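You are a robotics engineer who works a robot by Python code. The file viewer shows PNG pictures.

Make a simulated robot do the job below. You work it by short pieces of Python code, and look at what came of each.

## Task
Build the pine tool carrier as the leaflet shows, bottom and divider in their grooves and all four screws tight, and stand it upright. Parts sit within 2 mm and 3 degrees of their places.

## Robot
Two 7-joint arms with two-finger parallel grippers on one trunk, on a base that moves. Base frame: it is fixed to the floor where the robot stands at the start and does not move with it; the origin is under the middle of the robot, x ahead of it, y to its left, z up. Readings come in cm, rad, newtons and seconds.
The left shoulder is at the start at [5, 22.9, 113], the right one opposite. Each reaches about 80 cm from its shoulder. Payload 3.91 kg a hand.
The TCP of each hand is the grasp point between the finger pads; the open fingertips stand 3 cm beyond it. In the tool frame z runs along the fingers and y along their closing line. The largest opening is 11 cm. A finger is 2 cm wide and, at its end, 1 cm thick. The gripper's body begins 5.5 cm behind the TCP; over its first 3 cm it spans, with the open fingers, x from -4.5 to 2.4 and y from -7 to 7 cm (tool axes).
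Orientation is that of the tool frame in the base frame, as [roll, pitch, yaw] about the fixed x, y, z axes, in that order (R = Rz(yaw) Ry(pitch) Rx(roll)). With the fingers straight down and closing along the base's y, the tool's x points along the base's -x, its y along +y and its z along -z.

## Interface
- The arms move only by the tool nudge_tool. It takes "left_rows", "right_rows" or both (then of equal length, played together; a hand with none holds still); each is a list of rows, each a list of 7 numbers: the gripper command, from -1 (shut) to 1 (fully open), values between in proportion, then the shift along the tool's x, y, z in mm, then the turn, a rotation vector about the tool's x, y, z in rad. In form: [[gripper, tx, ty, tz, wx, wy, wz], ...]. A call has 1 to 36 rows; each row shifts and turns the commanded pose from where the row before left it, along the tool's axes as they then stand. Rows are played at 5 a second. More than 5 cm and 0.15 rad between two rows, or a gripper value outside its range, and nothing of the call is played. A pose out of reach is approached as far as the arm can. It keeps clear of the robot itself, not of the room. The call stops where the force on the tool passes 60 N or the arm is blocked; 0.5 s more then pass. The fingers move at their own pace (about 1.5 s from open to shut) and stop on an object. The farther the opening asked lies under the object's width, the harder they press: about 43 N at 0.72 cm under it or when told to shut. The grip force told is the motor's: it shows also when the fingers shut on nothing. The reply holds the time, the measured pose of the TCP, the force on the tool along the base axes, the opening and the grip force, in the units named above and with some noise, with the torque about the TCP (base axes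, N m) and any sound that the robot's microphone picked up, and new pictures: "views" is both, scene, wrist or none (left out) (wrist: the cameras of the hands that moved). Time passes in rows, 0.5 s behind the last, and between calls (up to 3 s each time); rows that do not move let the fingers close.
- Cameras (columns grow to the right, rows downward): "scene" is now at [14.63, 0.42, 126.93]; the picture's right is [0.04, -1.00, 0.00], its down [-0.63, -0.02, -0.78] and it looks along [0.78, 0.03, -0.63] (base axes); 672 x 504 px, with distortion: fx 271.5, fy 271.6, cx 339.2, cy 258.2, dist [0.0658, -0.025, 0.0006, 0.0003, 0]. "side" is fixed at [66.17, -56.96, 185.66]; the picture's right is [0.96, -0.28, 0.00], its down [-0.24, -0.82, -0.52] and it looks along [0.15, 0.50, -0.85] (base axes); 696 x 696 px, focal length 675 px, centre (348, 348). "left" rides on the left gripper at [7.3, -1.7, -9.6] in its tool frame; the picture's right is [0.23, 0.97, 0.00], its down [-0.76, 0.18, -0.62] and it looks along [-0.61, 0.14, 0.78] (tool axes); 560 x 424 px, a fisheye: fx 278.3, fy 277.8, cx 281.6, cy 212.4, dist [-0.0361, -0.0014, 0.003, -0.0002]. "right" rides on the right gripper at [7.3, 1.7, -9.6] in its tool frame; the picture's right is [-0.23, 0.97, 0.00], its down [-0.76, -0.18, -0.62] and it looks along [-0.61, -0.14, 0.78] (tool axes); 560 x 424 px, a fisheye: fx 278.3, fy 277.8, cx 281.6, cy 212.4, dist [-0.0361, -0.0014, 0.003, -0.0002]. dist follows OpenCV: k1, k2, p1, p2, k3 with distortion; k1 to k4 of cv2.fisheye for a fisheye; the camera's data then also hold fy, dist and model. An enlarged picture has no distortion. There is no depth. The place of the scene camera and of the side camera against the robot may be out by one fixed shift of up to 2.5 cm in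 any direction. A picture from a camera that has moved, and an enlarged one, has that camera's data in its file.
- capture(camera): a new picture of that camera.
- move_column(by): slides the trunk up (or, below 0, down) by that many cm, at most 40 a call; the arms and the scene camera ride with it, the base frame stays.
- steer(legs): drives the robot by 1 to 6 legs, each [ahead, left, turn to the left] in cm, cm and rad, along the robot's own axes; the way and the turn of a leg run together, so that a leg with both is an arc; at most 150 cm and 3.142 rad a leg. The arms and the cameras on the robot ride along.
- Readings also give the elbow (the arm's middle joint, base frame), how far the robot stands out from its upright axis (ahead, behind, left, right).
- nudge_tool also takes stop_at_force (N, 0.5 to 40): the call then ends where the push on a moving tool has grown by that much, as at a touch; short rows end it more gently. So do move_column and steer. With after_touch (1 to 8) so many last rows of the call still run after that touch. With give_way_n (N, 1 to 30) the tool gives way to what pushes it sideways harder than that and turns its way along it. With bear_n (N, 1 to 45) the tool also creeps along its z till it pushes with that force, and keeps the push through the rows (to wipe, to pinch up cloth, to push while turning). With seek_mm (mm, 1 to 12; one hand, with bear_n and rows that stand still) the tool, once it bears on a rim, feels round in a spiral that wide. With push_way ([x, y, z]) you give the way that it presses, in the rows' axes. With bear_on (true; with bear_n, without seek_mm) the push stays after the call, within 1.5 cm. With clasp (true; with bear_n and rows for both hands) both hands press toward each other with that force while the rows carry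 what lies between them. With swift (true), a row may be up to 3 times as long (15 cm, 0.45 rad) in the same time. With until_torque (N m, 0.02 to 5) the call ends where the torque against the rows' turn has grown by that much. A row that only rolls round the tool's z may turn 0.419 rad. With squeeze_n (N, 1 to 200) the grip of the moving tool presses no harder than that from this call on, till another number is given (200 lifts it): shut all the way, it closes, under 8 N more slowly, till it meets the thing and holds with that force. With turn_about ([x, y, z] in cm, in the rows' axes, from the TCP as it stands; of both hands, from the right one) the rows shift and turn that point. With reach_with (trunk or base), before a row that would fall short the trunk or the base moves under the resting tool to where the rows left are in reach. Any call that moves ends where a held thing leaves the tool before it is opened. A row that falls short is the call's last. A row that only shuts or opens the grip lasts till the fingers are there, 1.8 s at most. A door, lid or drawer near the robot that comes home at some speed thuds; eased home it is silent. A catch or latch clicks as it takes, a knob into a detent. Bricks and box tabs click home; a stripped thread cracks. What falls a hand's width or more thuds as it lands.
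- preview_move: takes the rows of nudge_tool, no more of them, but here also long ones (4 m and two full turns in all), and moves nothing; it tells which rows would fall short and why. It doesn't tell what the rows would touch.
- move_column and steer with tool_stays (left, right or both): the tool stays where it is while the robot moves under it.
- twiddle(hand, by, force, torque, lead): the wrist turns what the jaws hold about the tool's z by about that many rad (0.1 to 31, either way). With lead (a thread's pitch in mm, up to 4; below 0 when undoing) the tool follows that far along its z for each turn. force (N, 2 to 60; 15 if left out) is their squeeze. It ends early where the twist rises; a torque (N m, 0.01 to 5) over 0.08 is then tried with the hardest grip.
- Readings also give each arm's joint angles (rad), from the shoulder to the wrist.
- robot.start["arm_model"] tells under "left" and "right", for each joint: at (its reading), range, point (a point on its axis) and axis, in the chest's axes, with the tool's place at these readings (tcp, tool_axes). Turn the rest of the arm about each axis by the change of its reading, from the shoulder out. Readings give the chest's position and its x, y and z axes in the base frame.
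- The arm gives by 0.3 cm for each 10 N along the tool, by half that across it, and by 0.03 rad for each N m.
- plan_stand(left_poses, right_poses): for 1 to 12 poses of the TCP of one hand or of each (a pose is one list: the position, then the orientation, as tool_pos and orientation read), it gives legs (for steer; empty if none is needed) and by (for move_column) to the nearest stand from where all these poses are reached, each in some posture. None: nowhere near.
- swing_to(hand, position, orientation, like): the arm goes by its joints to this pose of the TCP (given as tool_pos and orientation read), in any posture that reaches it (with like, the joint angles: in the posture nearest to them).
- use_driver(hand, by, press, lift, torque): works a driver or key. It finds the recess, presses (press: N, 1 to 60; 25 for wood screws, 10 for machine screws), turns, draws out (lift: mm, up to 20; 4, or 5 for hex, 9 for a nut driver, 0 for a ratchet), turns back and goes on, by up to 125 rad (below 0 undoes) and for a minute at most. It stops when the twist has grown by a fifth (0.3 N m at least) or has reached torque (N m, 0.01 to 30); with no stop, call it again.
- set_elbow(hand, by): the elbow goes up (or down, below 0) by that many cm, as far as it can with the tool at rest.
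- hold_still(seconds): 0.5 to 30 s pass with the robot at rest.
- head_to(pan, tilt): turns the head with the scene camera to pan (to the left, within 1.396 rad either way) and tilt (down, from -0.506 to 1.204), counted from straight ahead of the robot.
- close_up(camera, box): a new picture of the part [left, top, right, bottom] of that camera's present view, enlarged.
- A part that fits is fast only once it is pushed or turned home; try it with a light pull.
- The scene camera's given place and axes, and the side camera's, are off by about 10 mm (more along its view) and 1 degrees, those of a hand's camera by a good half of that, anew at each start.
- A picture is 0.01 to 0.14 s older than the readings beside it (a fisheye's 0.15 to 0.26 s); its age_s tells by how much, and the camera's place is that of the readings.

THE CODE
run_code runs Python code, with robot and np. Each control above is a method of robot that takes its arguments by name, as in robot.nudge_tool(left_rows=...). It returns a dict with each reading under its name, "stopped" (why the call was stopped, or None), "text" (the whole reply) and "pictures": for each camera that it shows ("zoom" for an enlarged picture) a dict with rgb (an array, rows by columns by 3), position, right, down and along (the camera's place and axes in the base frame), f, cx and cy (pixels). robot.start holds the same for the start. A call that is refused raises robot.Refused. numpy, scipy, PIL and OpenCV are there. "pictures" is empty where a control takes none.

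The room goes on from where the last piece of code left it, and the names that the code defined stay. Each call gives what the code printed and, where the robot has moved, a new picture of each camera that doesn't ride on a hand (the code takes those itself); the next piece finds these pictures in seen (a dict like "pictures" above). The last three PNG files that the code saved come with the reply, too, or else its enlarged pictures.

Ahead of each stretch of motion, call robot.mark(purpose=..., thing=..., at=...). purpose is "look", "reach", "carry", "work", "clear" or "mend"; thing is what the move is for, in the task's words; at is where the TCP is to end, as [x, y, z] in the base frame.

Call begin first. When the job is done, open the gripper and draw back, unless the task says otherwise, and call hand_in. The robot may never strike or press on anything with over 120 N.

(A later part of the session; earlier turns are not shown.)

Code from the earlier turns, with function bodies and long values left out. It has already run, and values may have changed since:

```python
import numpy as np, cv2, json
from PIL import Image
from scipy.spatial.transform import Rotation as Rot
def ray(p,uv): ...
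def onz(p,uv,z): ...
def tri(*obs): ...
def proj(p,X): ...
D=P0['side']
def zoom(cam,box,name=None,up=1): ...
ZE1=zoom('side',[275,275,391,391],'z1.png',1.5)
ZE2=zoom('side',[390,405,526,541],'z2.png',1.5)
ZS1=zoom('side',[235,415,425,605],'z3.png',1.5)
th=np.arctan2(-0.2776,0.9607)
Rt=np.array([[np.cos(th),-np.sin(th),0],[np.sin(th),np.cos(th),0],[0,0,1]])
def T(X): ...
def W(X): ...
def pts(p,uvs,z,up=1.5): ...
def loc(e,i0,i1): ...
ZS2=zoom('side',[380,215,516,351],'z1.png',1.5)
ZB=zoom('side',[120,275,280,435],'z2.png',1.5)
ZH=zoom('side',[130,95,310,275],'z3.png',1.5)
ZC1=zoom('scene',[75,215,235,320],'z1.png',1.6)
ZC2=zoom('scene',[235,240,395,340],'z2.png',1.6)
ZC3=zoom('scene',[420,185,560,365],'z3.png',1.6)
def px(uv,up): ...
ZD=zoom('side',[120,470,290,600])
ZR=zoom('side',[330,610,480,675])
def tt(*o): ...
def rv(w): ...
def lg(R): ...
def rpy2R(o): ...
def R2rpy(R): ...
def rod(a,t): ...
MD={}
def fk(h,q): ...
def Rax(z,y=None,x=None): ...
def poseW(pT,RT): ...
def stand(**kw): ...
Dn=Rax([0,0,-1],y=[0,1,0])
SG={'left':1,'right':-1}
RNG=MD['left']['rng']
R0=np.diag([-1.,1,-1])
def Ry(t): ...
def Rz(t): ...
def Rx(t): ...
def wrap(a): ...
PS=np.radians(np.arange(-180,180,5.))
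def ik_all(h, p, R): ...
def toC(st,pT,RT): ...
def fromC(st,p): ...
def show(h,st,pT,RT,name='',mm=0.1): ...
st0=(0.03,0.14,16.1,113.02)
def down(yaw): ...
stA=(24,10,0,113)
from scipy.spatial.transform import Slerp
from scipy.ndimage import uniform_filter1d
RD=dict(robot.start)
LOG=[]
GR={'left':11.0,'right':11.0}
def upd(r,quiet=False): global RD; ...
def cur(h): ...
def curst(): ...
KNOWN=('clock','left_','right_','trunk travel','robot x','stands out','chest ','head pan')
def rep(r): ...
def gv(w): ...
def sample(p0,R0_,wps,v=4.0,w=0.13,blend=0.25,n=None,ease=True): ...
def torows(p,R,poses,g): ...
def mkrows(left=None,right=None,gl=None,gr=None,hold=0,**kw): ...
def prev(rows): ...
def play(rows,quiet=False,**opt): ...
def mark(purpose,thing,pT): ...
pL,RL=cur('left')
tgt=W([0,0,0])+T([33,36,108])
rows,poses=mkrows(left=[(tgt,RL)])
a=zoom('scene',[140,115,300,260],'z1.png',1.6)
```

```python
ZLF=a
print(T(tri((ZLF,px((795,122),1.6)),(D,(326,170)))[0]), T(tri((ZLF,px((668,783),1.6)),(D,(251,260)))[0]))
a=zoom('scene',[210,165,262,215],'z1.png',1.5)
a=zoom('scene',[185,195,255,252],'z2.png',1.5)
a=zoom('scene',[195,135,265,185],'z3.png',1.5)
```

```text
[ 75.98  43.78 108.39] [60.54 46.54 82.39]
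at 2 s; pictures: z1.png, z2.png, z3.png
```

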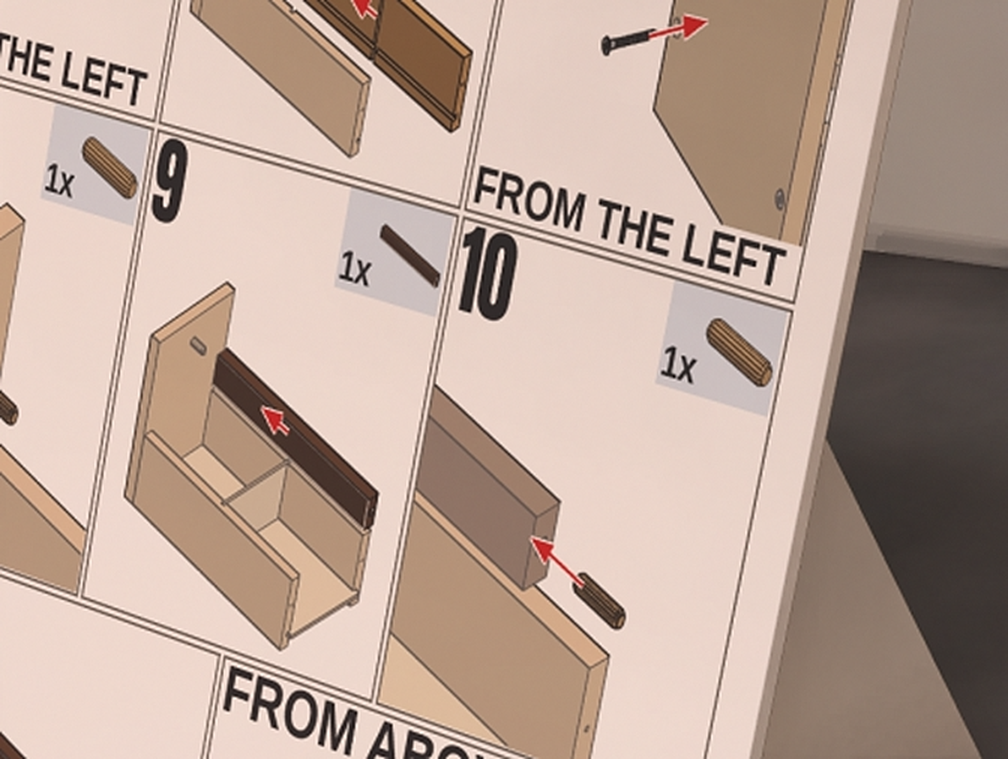

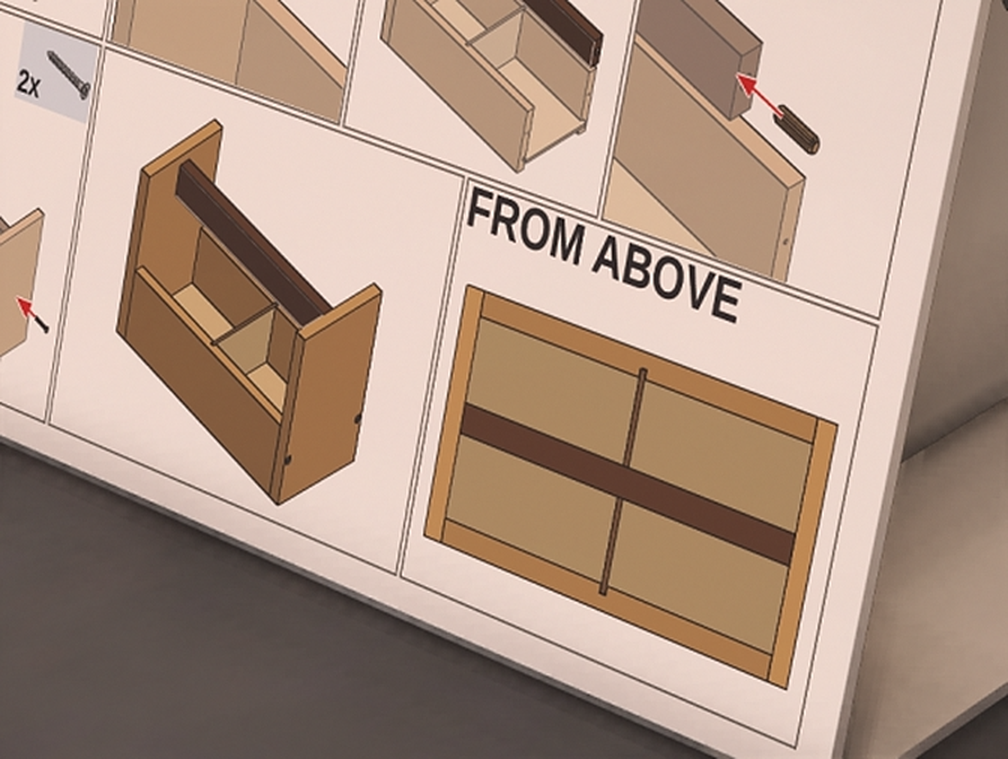

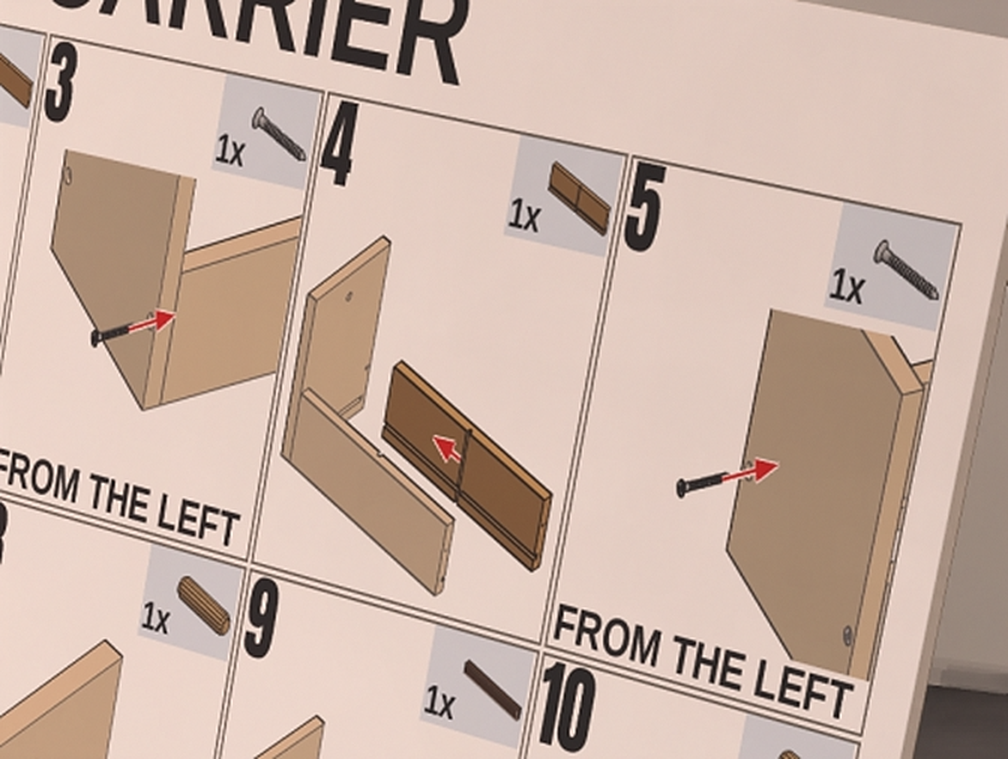

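```python
PIC={}
def keep(name,p,cam):
    p=dict(p);p['cam']=cam;p['L']=cur('left');p['R']=cur('right');p['wL']=RD['left_width'];p['wR']=RD['right_width'];p['t']=RD['clock'];PIC[name]=p;return p
def save(p,fn,up=1.5):
    im=Image.fromarray(p['rgb']);im=im.resize((int(im.width*up),int(im.height*up)),Image.LANCZOS);im.save(fn);p['up']=up
def snap(cam,name,fn=None,up=1.8):
    p=keep(name,robot.capture(camera=cam)['pictures'][cam],cam)
    if fn: save(p,fn,up)
    return p
def zo(cam,box,name,fn=None,up=1.5):
    p=keep(name,zoom(cam,box),cam)
    if fn: save(p,fn,up)
    return p
for n,p,c,u in [('ZE1',ZE1,'side',1.5),('ZE2',ZE2,'side',1.5),('ZS1',ZS1,'side',1.5),('ZS2',ZS2,'side',1.5),('ZB',ZB,'side',1.5),('ZH',ZH,'side',1.5),('ZD',ZD,'side',1),('ZR',ZR,'side',1.5),('ZC1',ZC1,'scene',1.6),('ZC2',ZC2,'scene',1.6),('ZC3',ZC3,'scene',1.6)]:
    keep(n,p,c)['up']=u
zo('scene',[230,180,390,330],'ZC4','z1.png',1.6)
snap('left','L0','z2.png')
zo('right',[310,100,560,300],'R0','z3.png',1.8)
```

```text
at 2 s; pictures: z1.png, z2.png, z3.png
```

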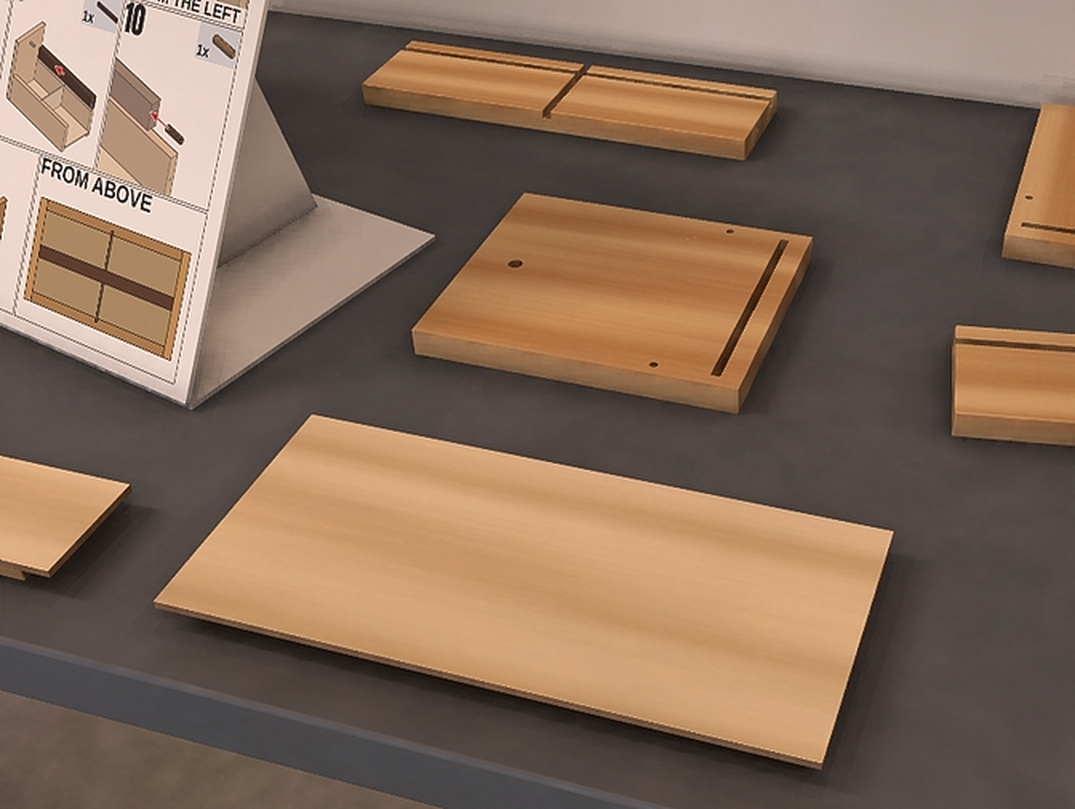

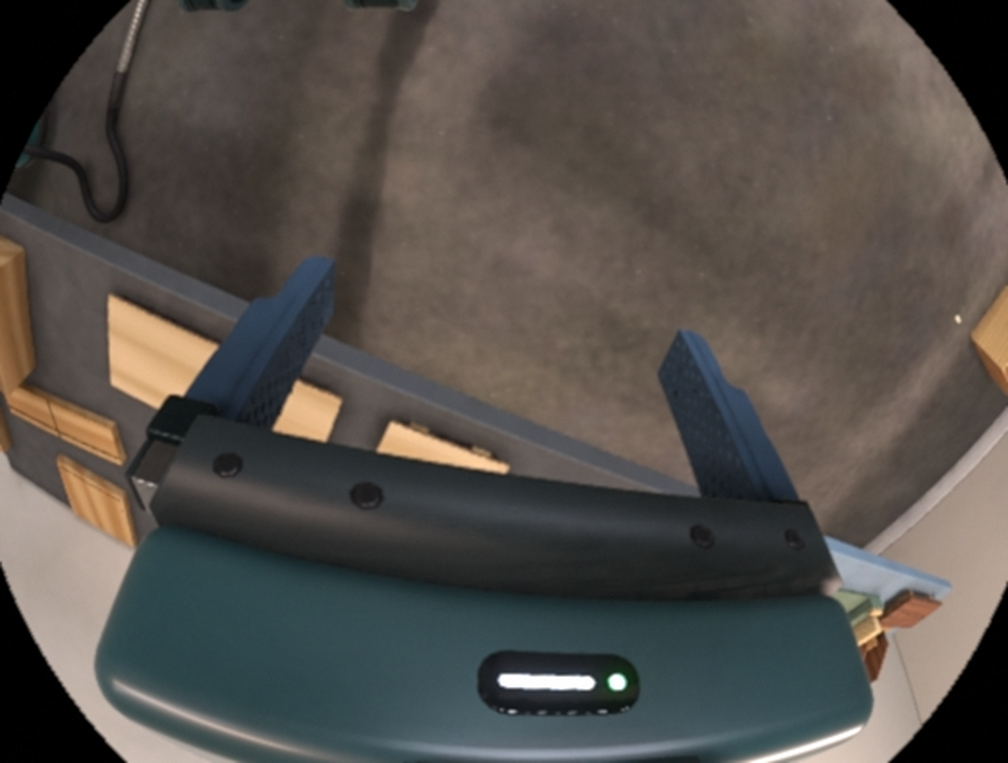

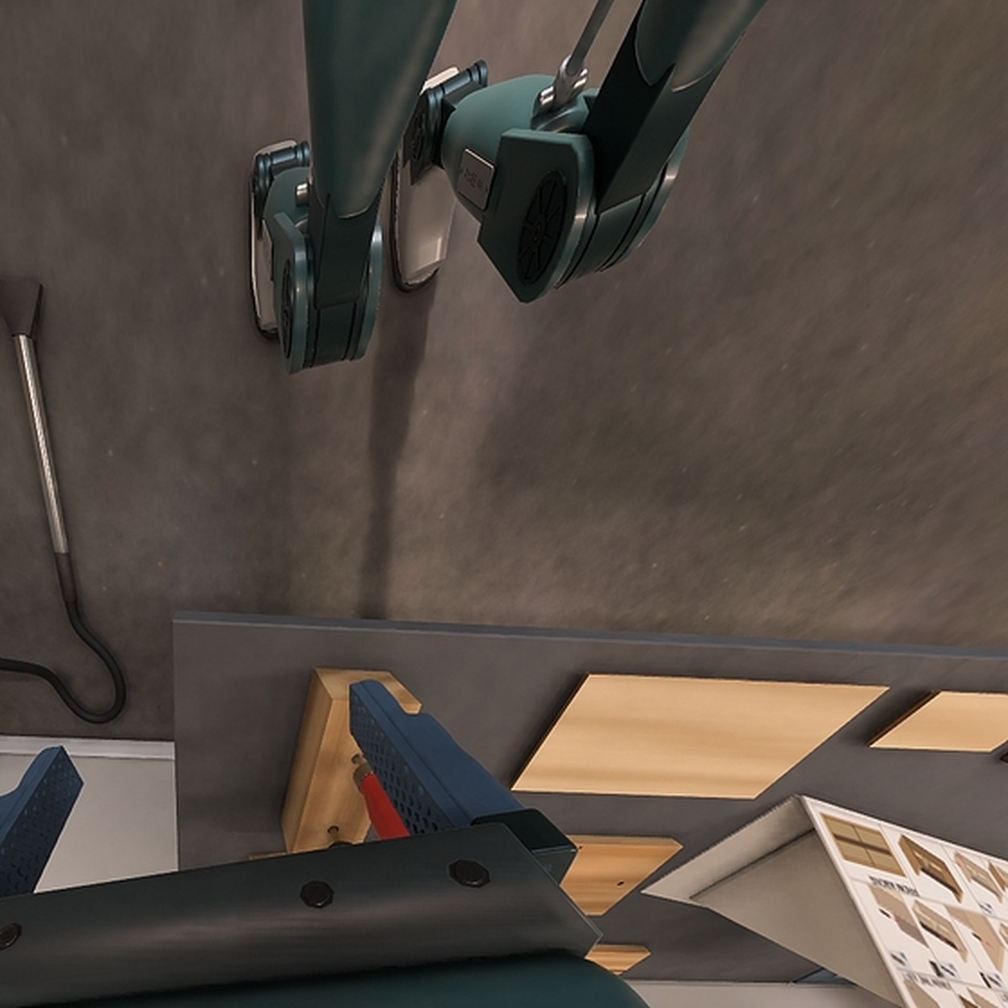

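```python
from scipy.optimize import least_squares
print({k:v for k,v in PIC['R0'].items() if k not in('rgb',)})
OBS=[]  # (pic, feature, uv in native px, sigma px)
def ob(pic,d,sig=0.8):
    up=PIC[pic].get('up',1)
    for f,uv in d.items(): 
        OBS[:]=[o for o in OBS if not(o[0]==pic and o[1]==f)]
        OBS.append((pic,f,np.array(px(uv,up)),sig))
CAL={'side':np.zeros(6),'scene':np.zeros(6),'left':np.zeros(6),'right':np.zeros(6),'shift':np.zeros(3)}
DEL={}
def camT(p,cal=None,name=None):
    # corrected camera pose in table frame: origin, R (cols right,down,along)
    cal=cal or CAL
    Rc=Rt.T@Rot.from_matrix(np.stack([p['right'],p['down'],p['along']],1)).as_matrix() if '_R' not in p else p['_R']
    p['_R']=Rc;o=T(p['position']);c=cal[p['cam']]
    o=o+Rc@c[:3]
    if p['cam'] in('scene','side'): o=o+cal['shift']
    return o,Rc@rod(c[3:]/(np.linalg.norm(c[3:])+1e-12),np.linalg.norm(c[3:]))
def C(p):
    if isinstance(p,str): p=PIC[p]
    o,R=camT(p);q={k:p[k] for k in('f','fy','cx','cy','dist','model') if k in p}
    q.update(position=o,right=R[:,0],down=R[:,1],along=R[:,2]);return q
def npt(p,uv):
    q={k:p[k] for k in('f','fy','cx','cy','dist','model') if k in p};q.update(position=[0,0,0],right=[1,0,0],down=[0,1,0],along=[0,0,1]);return ray(q,uv)[1]
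FE={};PRI={}
def BA(verbose=True):
    names=sorted(set(o[1] for o in OBS));cnt={f:sum(o[1]==f for o in OBS) for f in names}
    names=[f for f in names if cnt[f]>1 or f in PRI];obs=[o for o in OBS if o[1] in names]
    for f in names:
        if f not in FE:
            if f[1]==':': FE[f]=np.array(PRI[f][0],float) if f in PRI else np.zeros(3)
            else: FE[f]=tri(*[(C(o[0]),o[2]) for o in obs if o[1]==f])[0]
    ds=[npt(PIC[o[0]],o[2]) for o in obs];ix={f:27+3*i for i,f in enumerate(names)}
    pics=sorted(set(o[0] for o in obs))
    def un(x): return {'side':x[:6],'scene':x[6:12],'left':x[12:18],'right':x[18:24],'shift':x[24:27]}
    def res(x,raw=False):
        cal=un(x);cs={n:camT(PIC[n],cal) for n in pics};r=[];rw=[]
        for o,d in zip(obs,ds):
            X=x[ix[o[1]]:ix[o[1]]+3];p=PIC[o[0]]
            if o[1][1]==':': X=p[o[1][0]][0]+p[o[1][0]][1]@X
            c=cs[o[0]][1].T@(X-cs[o[0]][0]);dist=np.linalg.norm(c);e=(c/dist-d)*dist
            s=np.hypot(o[3]/p['f']*dist,0.015 if p['cam']=='side' and o[1][1]!=':' else 0.04);r.append(e/s);rw.append(np.linalg.norm(e))
        if raw: return rw
        sg=np.array([.7,.7,1.2,.015,.015,.015]*2+[.4,.4,.6,.009,.009,.009]*2+[.7]*3);r.append(x[:27]/sg)
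        for f in names:
            if f in PRI: r.append((x[ix[f]:ix[f]+3]-PRI[f][0])/PRI[f][1])
        for grp in SAMEZ:
            z=np.array([x[ix[f]+2] for f in grp if f in ix])
            if len(z)>1: r.append((z-z.mean())/0.02)
        return np.concatenate(r)
    x0=np.concatenate([CAL[k] for k in('side','scene','left','right','shift')]+[FE[f] for f in names])
    s=least_squares(res,x0,loss='soft_l1',f_scale=2,x_scale='jac',max_nfev=30);CAL.update({k:v.copy() for k,v in un(s.x).items()})
    for f in names: FE[f]=s.x[ix[f]:ix[f]+3].copy()
    cov=np.linalg.pinv(s.jac.T@s.jac);sd=np.sqrt(np.diag(cov));rw=res(s.x,True)
    if verbose:
        for k in CAL: print(k,CAL[k][:3],np.degrees(CAL[k][3:]))
        print('rms mm',round(10*np.sqrt(np.mean(np.square(rw))),2),'worst',[(obs[i][0],obs[i][1],round(10*rw[i],1)) for i in np.argsort(rw)[::-1][:6]])
    if verbose==2:
        for f in names: print(f,FE[f],sd[ix[f]:ix[f]+3])
SAMEZ=[['e1_tn','e1_tf','e1_bf','e1_bn','e1_d','e1_hn','e1_hf','e2_bl','e2_br','e2_d','e2_hl','e2_hr','e2_tl','e2_tr'],['b_nl','b_nr','b_fl','b_fr','d_nl','d_nr','d_fl','d_fr'],['k_nr','k_nl','k_fl','k_fr','k_red','k_yel']]
ob('ZE1',dict(e1_tn=(125,146),e1_tf=(857,136),e1_bf=(890,879),e1_bn=(100,890),e1_d=(492,244),e1_hn=(145,683),e1_hf=(842,673)))
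ob('ZE2',dict(e2_tl=(879,158),e2_tr=(985,850),e2_br=(99,865),e2_bl=(57,171),e2_d=(803,493),e2_hl=(276,199),e2_hr=(329,824)))
ob('ZB',dict(b_nl=(359,76),b_fl=(822,70),b_fr=(754,971),b_nr=(229,979)))
ob('ZH',dict(d_nl=(329,685),d_fl=(501,682),d_fr=(469,981),d_nr=(288,982)))
ob('ZD',dict(y_top=(384,233),r_top=(111,254),k_nr=(42,484),k_fl=(617,275),k_fr=(608,480)))
ob('ZR',dict(sc1=(297,661),sc2=(452,658),sc3=(762,652),sc4=(917,649)))
ob('ZC1',dict(d_nl=(633,452),d_fl=(756,349),d_nr=(962,532)))
ob('ZC2',dict(b_nr=(861,613),b_fr=(949,323),b_fl=(222,178)))
ob('ZC3',dict(y_top=(639,83),r_top=(633,276),k_nr=(638,652),k_nl=(434,606),k_fl=(421,320),k_red=(522,529),k_yel=(506,396),sc1=(705,265),sc2=(694,237),e2_d=(260,87),e2_hl=(151,139),e2_hr=(354,168),e2_br=(364,207),e2_tr=(367,86)))
ob('ZC4',dict(e1_tn=(411,330),e1_tf=(524,193),e1_bf=(813,237),e1_bn=(740,390),e1_d=(515,263),e1_hn=(653,364),e1_hf=(730,231),b_nl=(153,601),b_nr=(822,763),b_fl=(312,414),b_fr=(894,531),d_fr=(131,484),d_nr=(50,571),e2_hl=(1029,197)))
ob('R0',dict(b_nr=(590,675),b_nl=(889,687),b_fr=(513,790),b_fl=(755,798),d_nr=(934,692),d_fr=(870,747),e1_tn=(683,843),e1_d=(620,884),e1_tf=(602,914),k_nr=(327,686)),1.2)
ob('L0',dict(b_nr=(110,295),b_fr=(111,385),b_nl=(341,400),d_nr=(393,421),d_nl=(508,467)),1.0)
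import time;t0=time.time();BA(2);print(time.time()-t0)
```

```text
{'position': array([ 30.03, -31.74, 115.71]), 'right': array([0.23, 0.97, 0.  ]), 'down': array([ 0.76, -0.18,  0.62]), 'along': array([ 0.61, -0.14, -0.78]), 'f': 205.5, 'cx': 119.2, 'cy': 440.4, 'age_s': 0.215, 'cam': 'right', 'L': (array([ 21.67,  43.65, 108.04]), array([[-0.96, -0.28,  0.  ],
       [-0.28,  0.96, -0.  ],
       [ 0.  , -0.  , -1.  ]])), 'R': (array([ 45.25, -21.88, 106.15]), array([[-0.96, -0.28, -0.  ],
       [-0.28,  0.96,  0.  ],
       [-0.  ,  0.  , -1.  ]])), 'wL': 10.99, 'wR': 10.98, 't': 2.5, 'up': 1.8}
side [0.04 0.29 0.2 ] [0.03 0.61 0.47]
scene [-0.58  0.32  0.37] [0.92 0.04 0.47]
left [ 0.02 -0.23 -0.89] [ 0.43 -0.17  0.27]
right [0.06 0.4  0.5 ] [ 0.   -0.16 -0.23]
shift [-0.22  0.27 -0.57] []
rms mm 1.41 worst [('R0', 'k_nr', np.float64(4.8)), ('R0', 'b_nr', np.float64(4.8)), ('R0', 'b_fr', np.float64(4.6)), ('R0', 'd_nr', np.float64(4.4)), ('R0', 'e1_tn', np.float64(3.9)), ('R0', 'e1_tf', np.float64(3.6))]
b_fl [61.49 40.33 82.86] [0.59 0.49 0.63]
b_fr [61.66 11.87 82.86] [0.54 0.38 0.63]
b_nl [48.21 40.24 82.86] [0.53 0.49 0.63]
b_nr [48.38 11.78 82.86] [0.48 0.37 0.63]
d_fl [54.29 58.79 82.86] [0.61 0.61 0.63]
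d_fr [54.41 45.57 82.86] [0.57 0.52 0.63]
d_nl [48.34 58.69 82.86] [0.59 0.61 0.63]
d_nr [48.45 45.54 82.85] [0.55 0.52 0.63]
e1_bf [84.9  21.4  82.78] [0.68 0.46 0.63]
e1_bn [69.69 21.3  82.78] [0.59 0.42 0.63]
e1_d [77.21 36.48 82.78] [0.66 0.49 0.63]
e1_hf [84.11 26.07 82.78] [0.69 0.47 0.63]
e1_hn [70.41 25.97 82.78] [0.6  0.44 0.63]
e1_tf [84.79 39.16 82.78] [0.72 0.53 0.63]
e1_tn [69.57 39.05 82.78] [0.63 0.49 0.63]
e2_br [88.52 -4.22 82.77] [0.68 0.45 0.63]
e2_d [103.63   3.49  82.78] [0.8  0.5  0.63]
e2_hl [93.14 10.28 82.78] [0.73 0.46 0.63]
e2_hr [93.2  -3.44 82.78] [0.72 0.47 0.63]
e2_tr [106.33  -4.12  82.78] [0.81 0.52 0.63]
k_fl [68.8  -5.66 88.23] [0.56 0.4  0.61]
k_nr [ 49.55 -12.7   88.23] [0.49 0.38 0.61]
r_top [ 54.56  -8.9  101.14] [0.49 0.38 0.56]
sc1 [ 83.22 -22.08  85.27] [0.65 0.49 0.63]
sc2 [ 86.27 -22.06  85.25] [0.67 0.5  0.63]
y_top [ 63.51  -9.35 104.19] [0.53 0.39 0.55]
4.450091600418091
at 2 s; pictures: none, as the robot has not moved
```

```python
def leg(st,u,v,hd):
    d=Rz(np.radians(st[2]))[:2,:2].T@np.array([u-st[0],v-st[1]]);a=np.radians(hd-st[2])
    if abs(a)>1e-3:
        V=np.array([[np.sin(a),-(1-np.cos(a))],[1-np.cos(a),np.sin(a)]])/a;d=np.linalg.solve(V,d)
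    return [float(d[0]),float(d[1]),float(a)]
def goto(*tg,**kw):
    st=curst();legs=[]
    for t in tg: legs.append(leg(st,*t));st=t
    return upd(robot.steer(legs=legs,**kw))
def col(z,**kw): return upd(robot.move_column(by=float(z-curst()[3]),**kw),quiet=True)
mark('reach','first side panel',[76.3,4.5,85])
col(121)
r=goto((21,8,0))
print(RD['stands out'])
```

```text
t 6.0 stopped: None | stand [ 20.9   7.9  -0.4 120.9]
 L p[ 54.16  43.76 115.78] z[-0.001, -0.002, -1.0] x[-1.0, 0.006, 0.001] w10.99 g0.0 F[ 0.37 -0.2   0.2 ] M[ 0.01  0.   -0.03]
    q[ 1.78  1.41 -1.3   2.1   1.86 -1.97  0.74] el[ 33.  61. 123.]
 R p[ 58.06 -25.93 113.97] z[0.001, -0.001, -1.0] x[-1.0, 0.006, -0.001] w10.98 g0.1 F[ 0.58  0.17 -0.5 ] M[0.02 0.03 0.  ]
    q[-0.32  2.1   0.46  2.01 -1.08  1.44 -2.53] el[ 32. -41. 136.]
[42.2, 29.5, 59.6, 56.7]
at 6 s; pictures: scene, side
```

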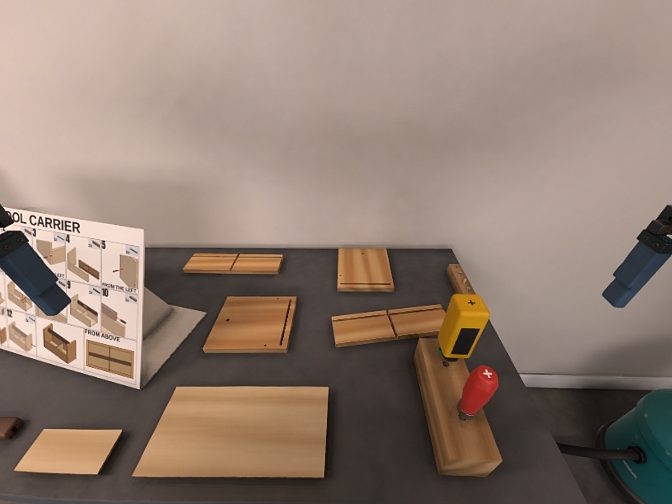

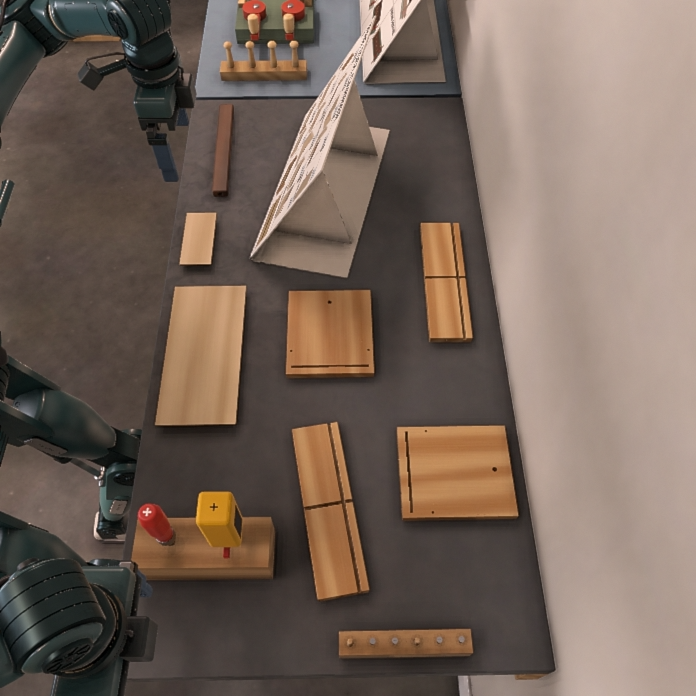

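```python
def box_at(cam,X,size,base=None):
    b=C(snap(cam,'_tmp'));X=np.atleast_2d(X).astype(float)
    if len(X)==1:
        uv=proj(b,X)[0];s=size/np.linalg.norm(X[0]-b['position'])*b['f']/2
        return [uv[0]-s,uv[1]-s*b.get('asp',1),uv[0]+s,uv[1]+s]
    uv=proj(b,X);return [*(uv.min(0)-size),*(uv.max(0)+size)]
DIM={'side':(696,696),'scene':(672,504),'left':(560,424),'right':(560,424)}
def look(cam,X,size,name,fn=None,up=1.5):
    bx=np.array(box_at(cam,X,size));w,h=DIM[cam]
    bx=np.clip(np.round(bx),0,[w,h,w,h]);return zo(cam,bx,name,fn,up)
zo('scene',[170,235,410,365],'S1a','z1.png',1.6)
zo('scene',[0,360,340,490],'S1b','z2.png',1.6)
zo('scene',[320,255,520,490],'S1c','z3.png',1.6)
snap('right','R1');snap('left','L1')
```

```text
at 6 s; pictures: z1.png, z2.png, z3.png
```

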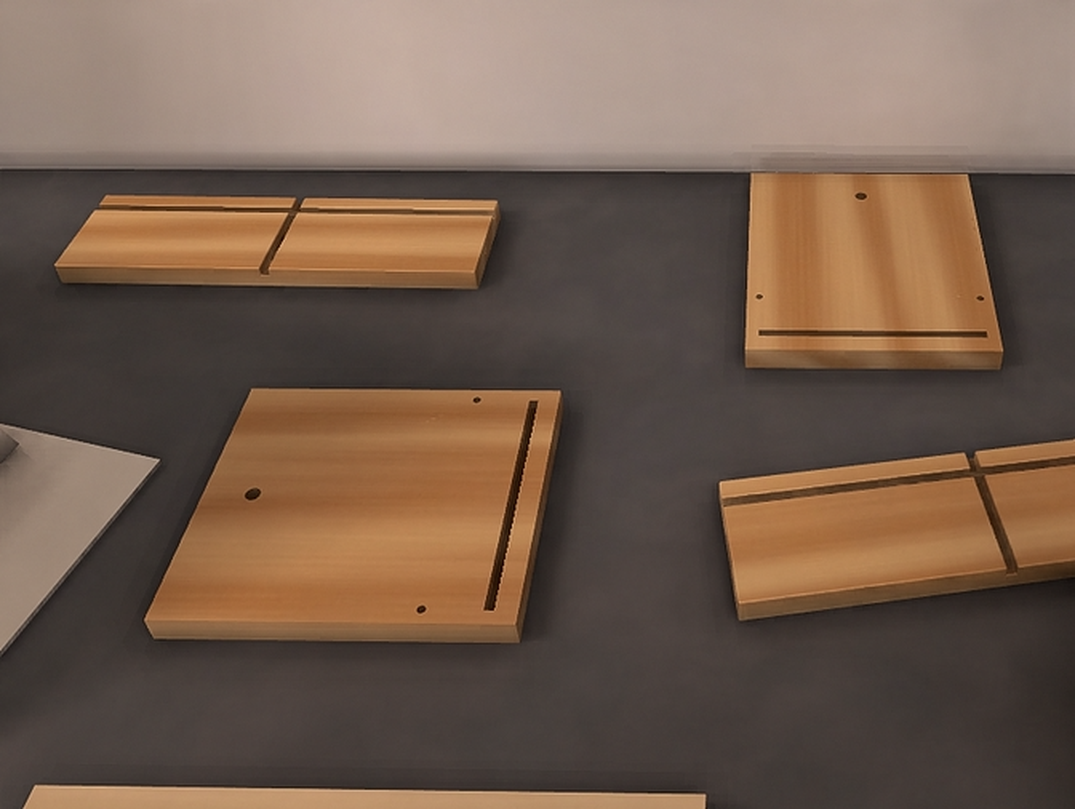

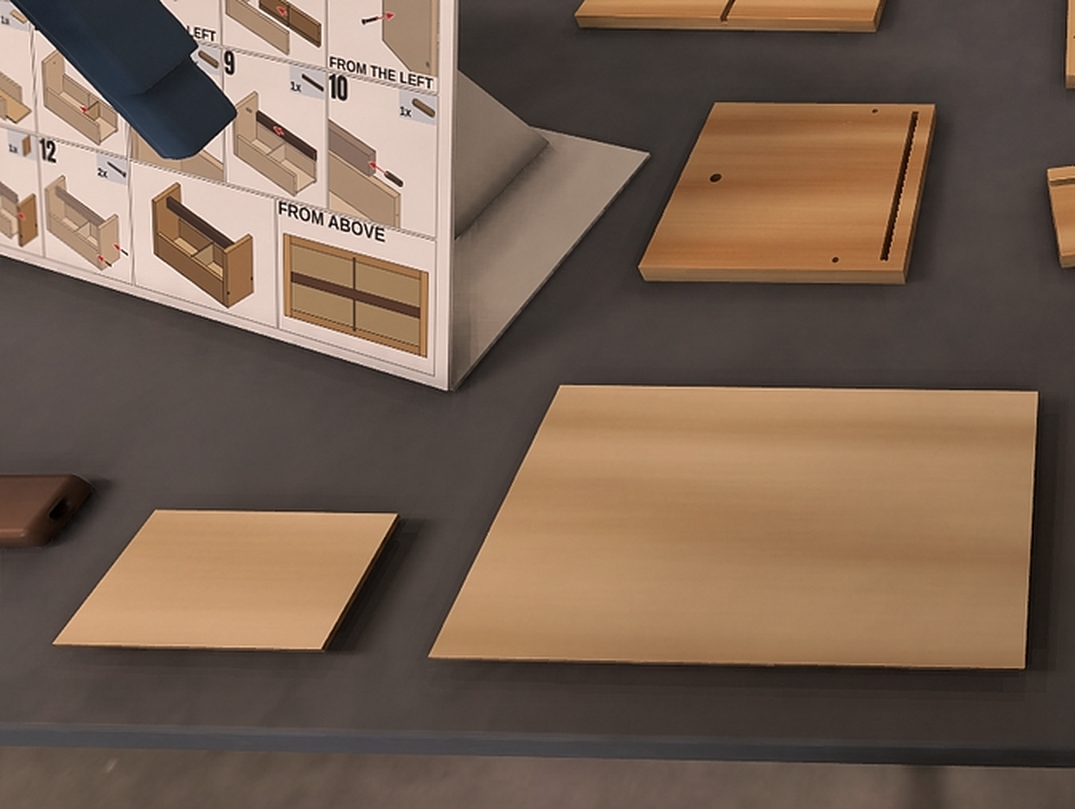

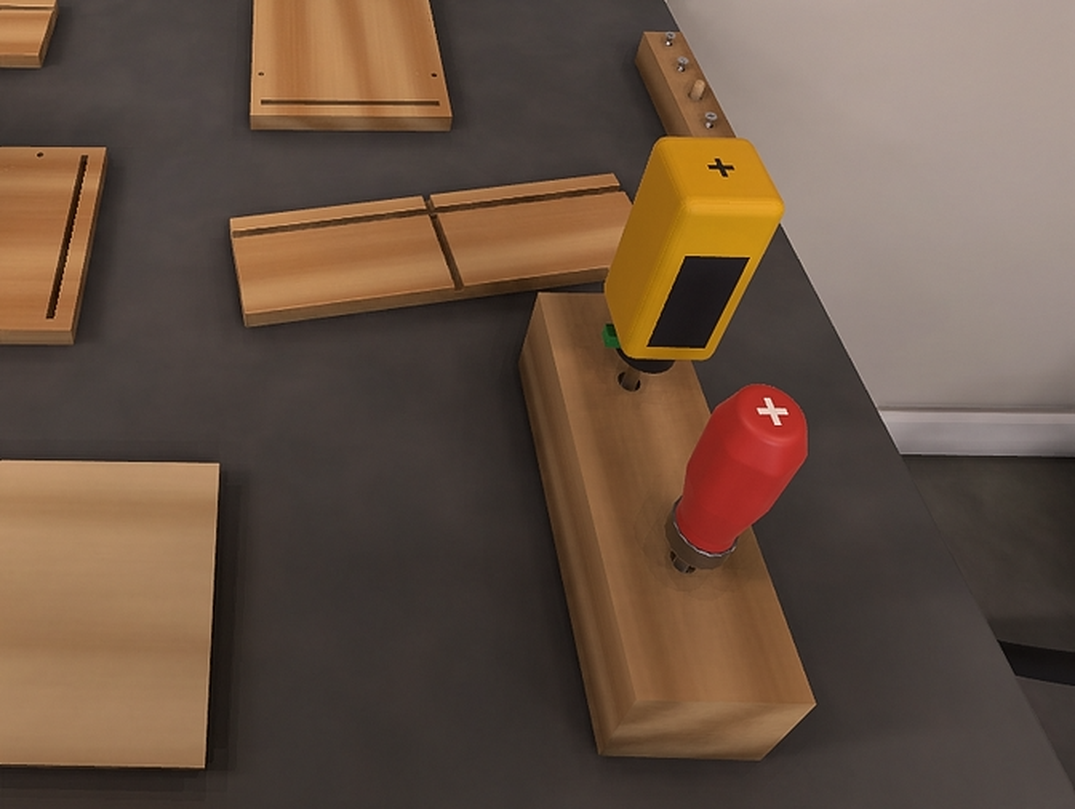

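```python
zo('right',[300,110,540,300],'R1z','z1.png',1.8)
zo('left',[40,60,420,290],'L1z','z2.png',1.8)
zo('side',[100,70,220,190],'D1z','z3.png',1.5)
```

```text
at 6 s; pictures: z1.png, z2.png, z3.png
```

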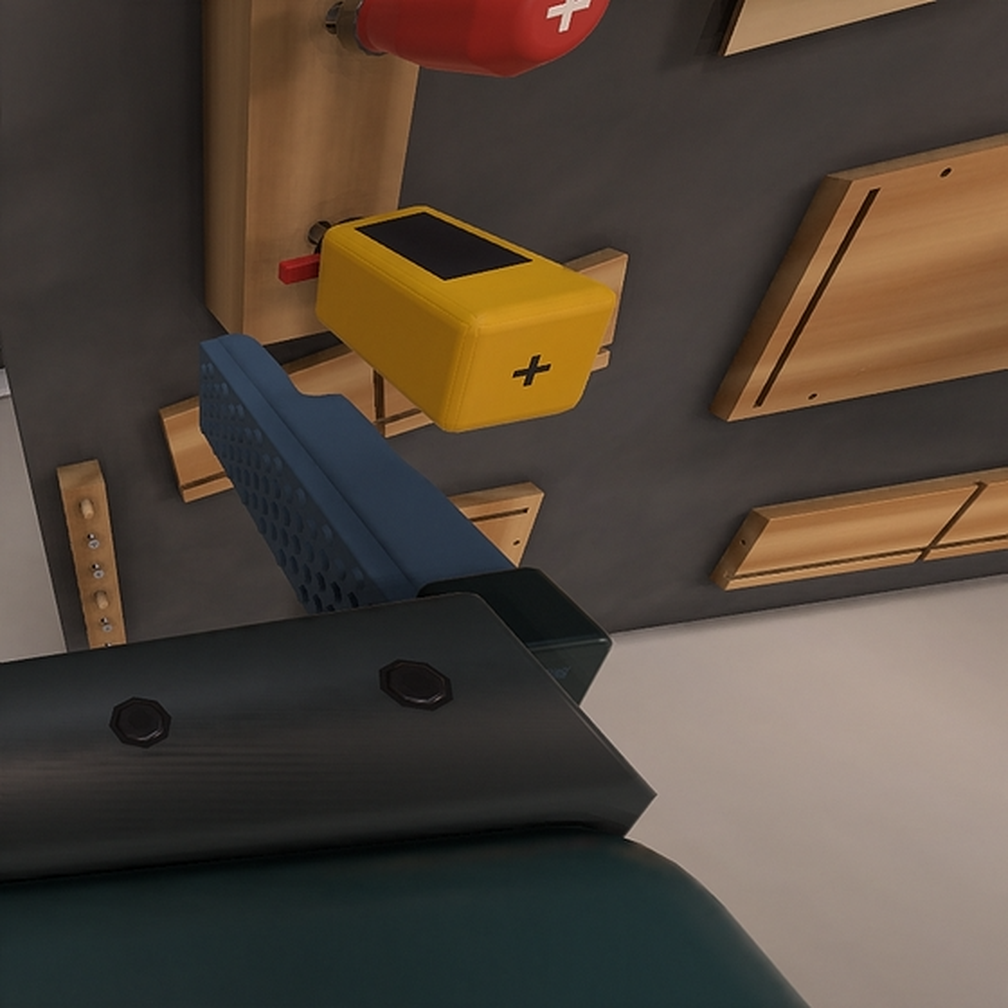

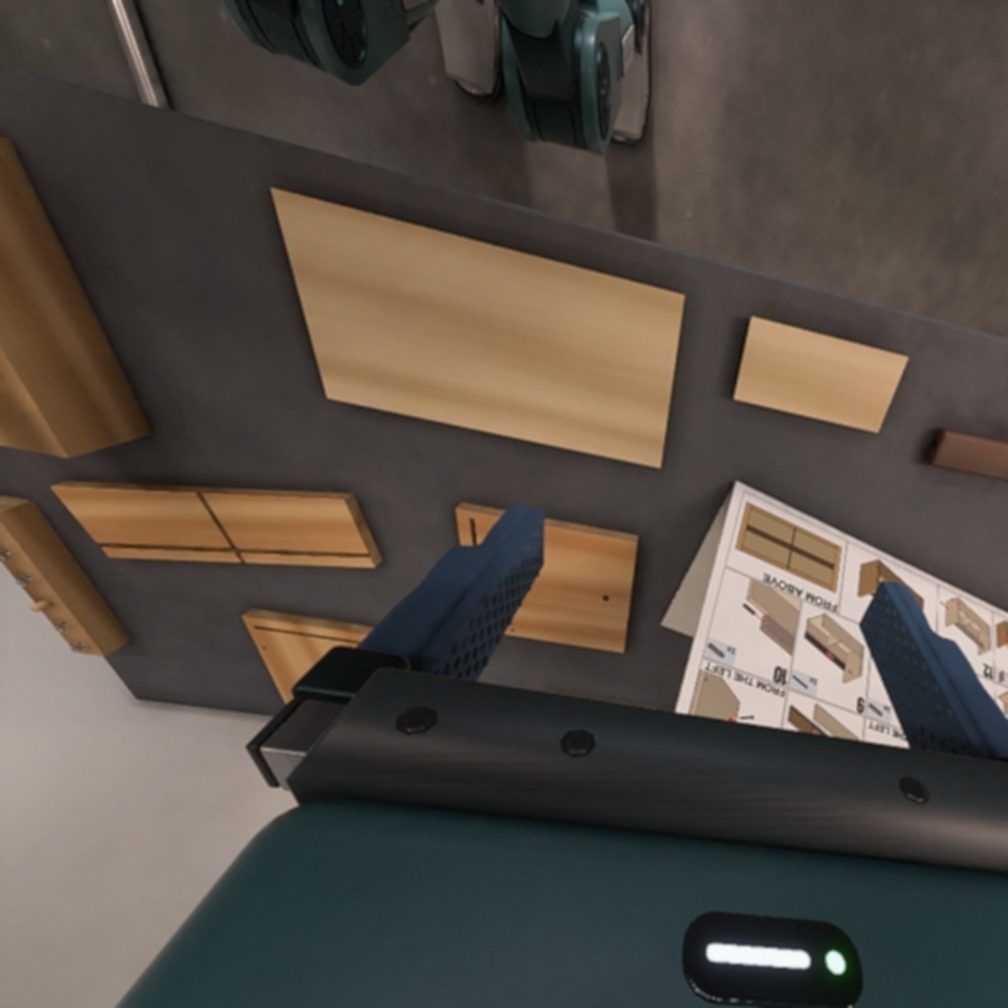

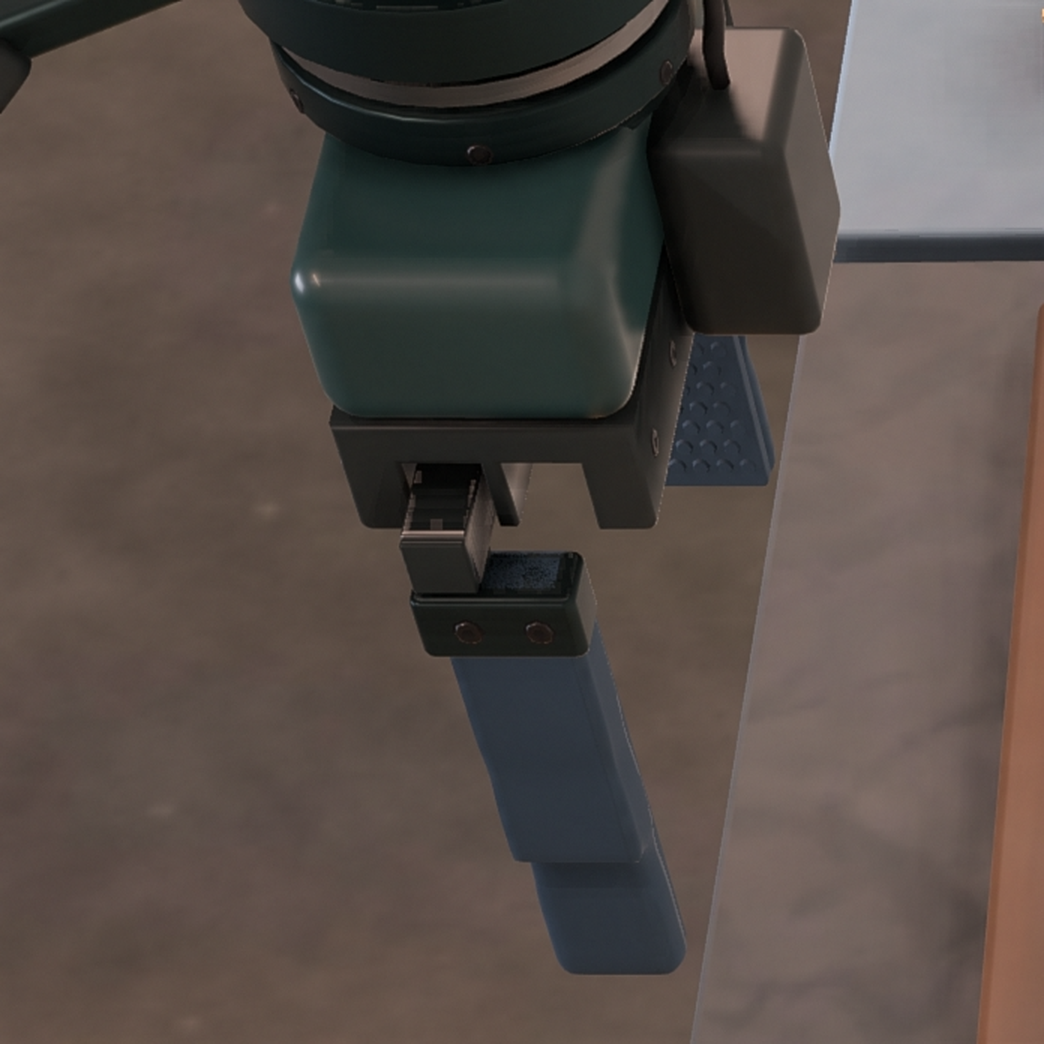

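```python
ob('ZS1',dict(s1_tl=(315,80),s1_bl=(562,39),s1_br=(738,962),s1_tr=(456,1014)),1.2)
ob('ZS2',dict(s2_tl=(313,62),s2_bl=(605,61),s2_br=(712,941),s2_tr=(385,944)),1.2)
ob('S1a',dict(e1_tn=(144,621),e1_tf=(251,389),e1_bf=(561,391),e1_bn=(517,625),e1_d=(252,494),e1_hn=(421,609),e1_hf=(476,400),e2_d=(861,196),e2_hl=(759,297),e2_hr=(980,298),e2_bl=(745,350),e2_br=(1003,351),e2_tl=(751,173),e2_tr=(969,175),s1_bl=(719,481),s1_tl=(737,604),s2_tl=(54,266),s2_bl=(105,195),s2_br=(499,201),s2_tr=(475,272)))
ob('S1b',dict(d_nl=(52,643),d_fl=(155,510),d_fr=(398,514),d_nr=(323,649),b_nl=(428,656),b_fl=(560,385),b_fr=(1038,392),b_nr=(1025,667),e1_d=(715,177)))
ob('S1c',dict(y_top=(721,167),r_top=(772,411),k_nr=(816,705),k_nl=(636,701),k_fl=(538,293),b_fr=(219,463),b_nr=(205,767),s1_bl=(230,218),s1_br=(614,173),s1_tl=(243,314),sc2=(711,117),sc3=(683,62),sc4=(671,37),k_yel=(629,381)))
ob('R1z',dict(y_top=(531,370),e1_hn=(946,172),e1_hf=(813,396),e1_bn=(851,181),e1_bf=(729,421),b_fr=(727,55),e2_hl=(517,542),e2_bl=(545,491),sc1=(93,541),sc2=(97,572),sc3=(106,625),s1_br=(185,502),s1_tr=(162,413),s2_br=(725,591),k_fr=(243,334)),1.0)
ob('L1z',dict(b_nr=(271,187),b_nl=(686,295),b_fl=(661,467),b_fr=(327,398),d_nr=(751,316),d_nl=(909,357),d_fl=(878,433),d_fr=(734,399),e1_d=(605,598),e1_tf=(625,653),s1_bl=(374,569)),1.2)
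SAMEZ[0]+=['s1_tl','s1_bl','s1_br','s1_tr','s2_tl','s2_bl','s2_br','s2_tr']
BA(2)
```

```text
side [0.22 0.04 1.48] [0.14 0.41 0.39]
scene [-0.79  0.    0.87] [ 0.82 -0.15  0.37]
left [-0.16 -0.18 -0.76] [ 0.59 -0.21  0.26]
right [-0.06  0.18  0.12] [ 0.08 -0.11 -0.26]
shift [-0.47 -0.22 -0.62] []
rms mm 1.28 worst [('R0', 'k_nr', np.float64(9.6)), ('R1z', 'k_fr', np.float64(5.6)), ('R0', 'e1_tn', np.float64(4.7)), ('R0', 'e1_tf', np.float64(3.4)), ('R0', 'b_fr', np.float64(3.4)), ('R0', 'd_nr', np.float64(2.9))]
b_fl [61.14 40.11 83.04] [0.41 0.36 0.44]
b_fr [61.4  11.9  83.04] [0.34 0.3  0.44]
b_nl [47.99 40.   83.04] [0.4  0.36 0.44]
b_nr [48.26 11.77 83.04] [0.33 0.29 0.44]
d_fl [53.94 58.39 83.04] [0.46 0.42 0.44]
d_fr [54.1  45.29 83.04] [0.42 0.38 0.44]
d_nl [48.05 58.3  83.04] [0.46 0.42 0.44]
d_nr [48.2  45.24 83.03] [0.42 0.38 0.44]
e1_bf [84.38 21.4  82.93] [0.39 0.34 0.44]
e1_bn [69.32 21.26 82.93] [0.37 0.32 0.44]
e1_d [76.72 36.33 82.93] [0.42 0.37 0.44]
e1_hf [83.58 26.03 82.93] [0.4  0.35 0.44]
e1_hn [70.02 25.91 82.93] [0.38 0.34 0.44]
e1_tf [84.21 39.01 82.92] [0.43 0.38 0.44]
e1_tn [69.15 38.86 82.93] [0.41 0.37 0.44]
e2_bl [87.92 11.1  82.93] [0.37 0.33 0.44]
e2_br [88.03 -3.95 82.92] [0.34 0.31 0.44]
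e2_d [102.95   3.71  82.93] [0.38 0.35 0.44]
e2_hl [92.55 10.41 82.93] [0.37 0.34 0.44]
e2_hr [92.66 -3.17 82.93] [0.35 0.32 0.44]
e2_tl [105.51  11.26  82.93] [0.4  0.37 0.44]
e2_tr [105.63  -3.83  82.93] [0.37 0.35 0.44]
k_fl [68.55 -5.46 88.39] [0.31 0.28 0.43]
k_fr [ 68.58 -12.49  88.38] [0.3  0.27 0.43]
k_nl [49.53 -5.49 88.39] [0.3  0.27 0.43]
k_nr [ 49.52 -12.49  88.39] [0.29 0.26 0.43]
k_yel [63.42 -9.02 88.39] [0.31 0.27 0.43]
r_top [ 54.5   -8.73 101.16] [0.3  0.26 0.42]
s1_bl [78.08 12.13 82.93] [0.36 0.32 0.44]
s1_br [ 82.66 -14.5   82.93] [0.32 0.29 0.44]
s1_tl [70.71 10.9  82.92] [0.35 0.31 0.44]
s1_tr [ 75.27 -15.74  82.92] [0.31 0.28 0.44]
s2_bl [102.23  55.41  82.93] [0.51 0.46 0.44]
s2_br [102.12  28.39  82.93] [0.43 0.39 0.44]
s2_tl [94.69 55.41 82.93] [0.5  0.45 0.44]
s2_tr [94.56 28.39 82.93] [0.42 0.38 0.44]
sc1 [ 82.85 -21.65  85.44] [0.31 0.29 0.45]
sc2 [ 85.86 -21.62  85.41] [0.32 0.29 0.45]
sc3 [ 91.9  -21.55  85.31] [0.33 0.31 0.46]
sc4 [ 94.92 -21.53  85.29] [0.34 0.31 0.47]
y_top [ 63.37  -9.16 104.2 ] [0.3  0.26 0.41]
at 6 s; pictures: none, as the robot has not moved
```

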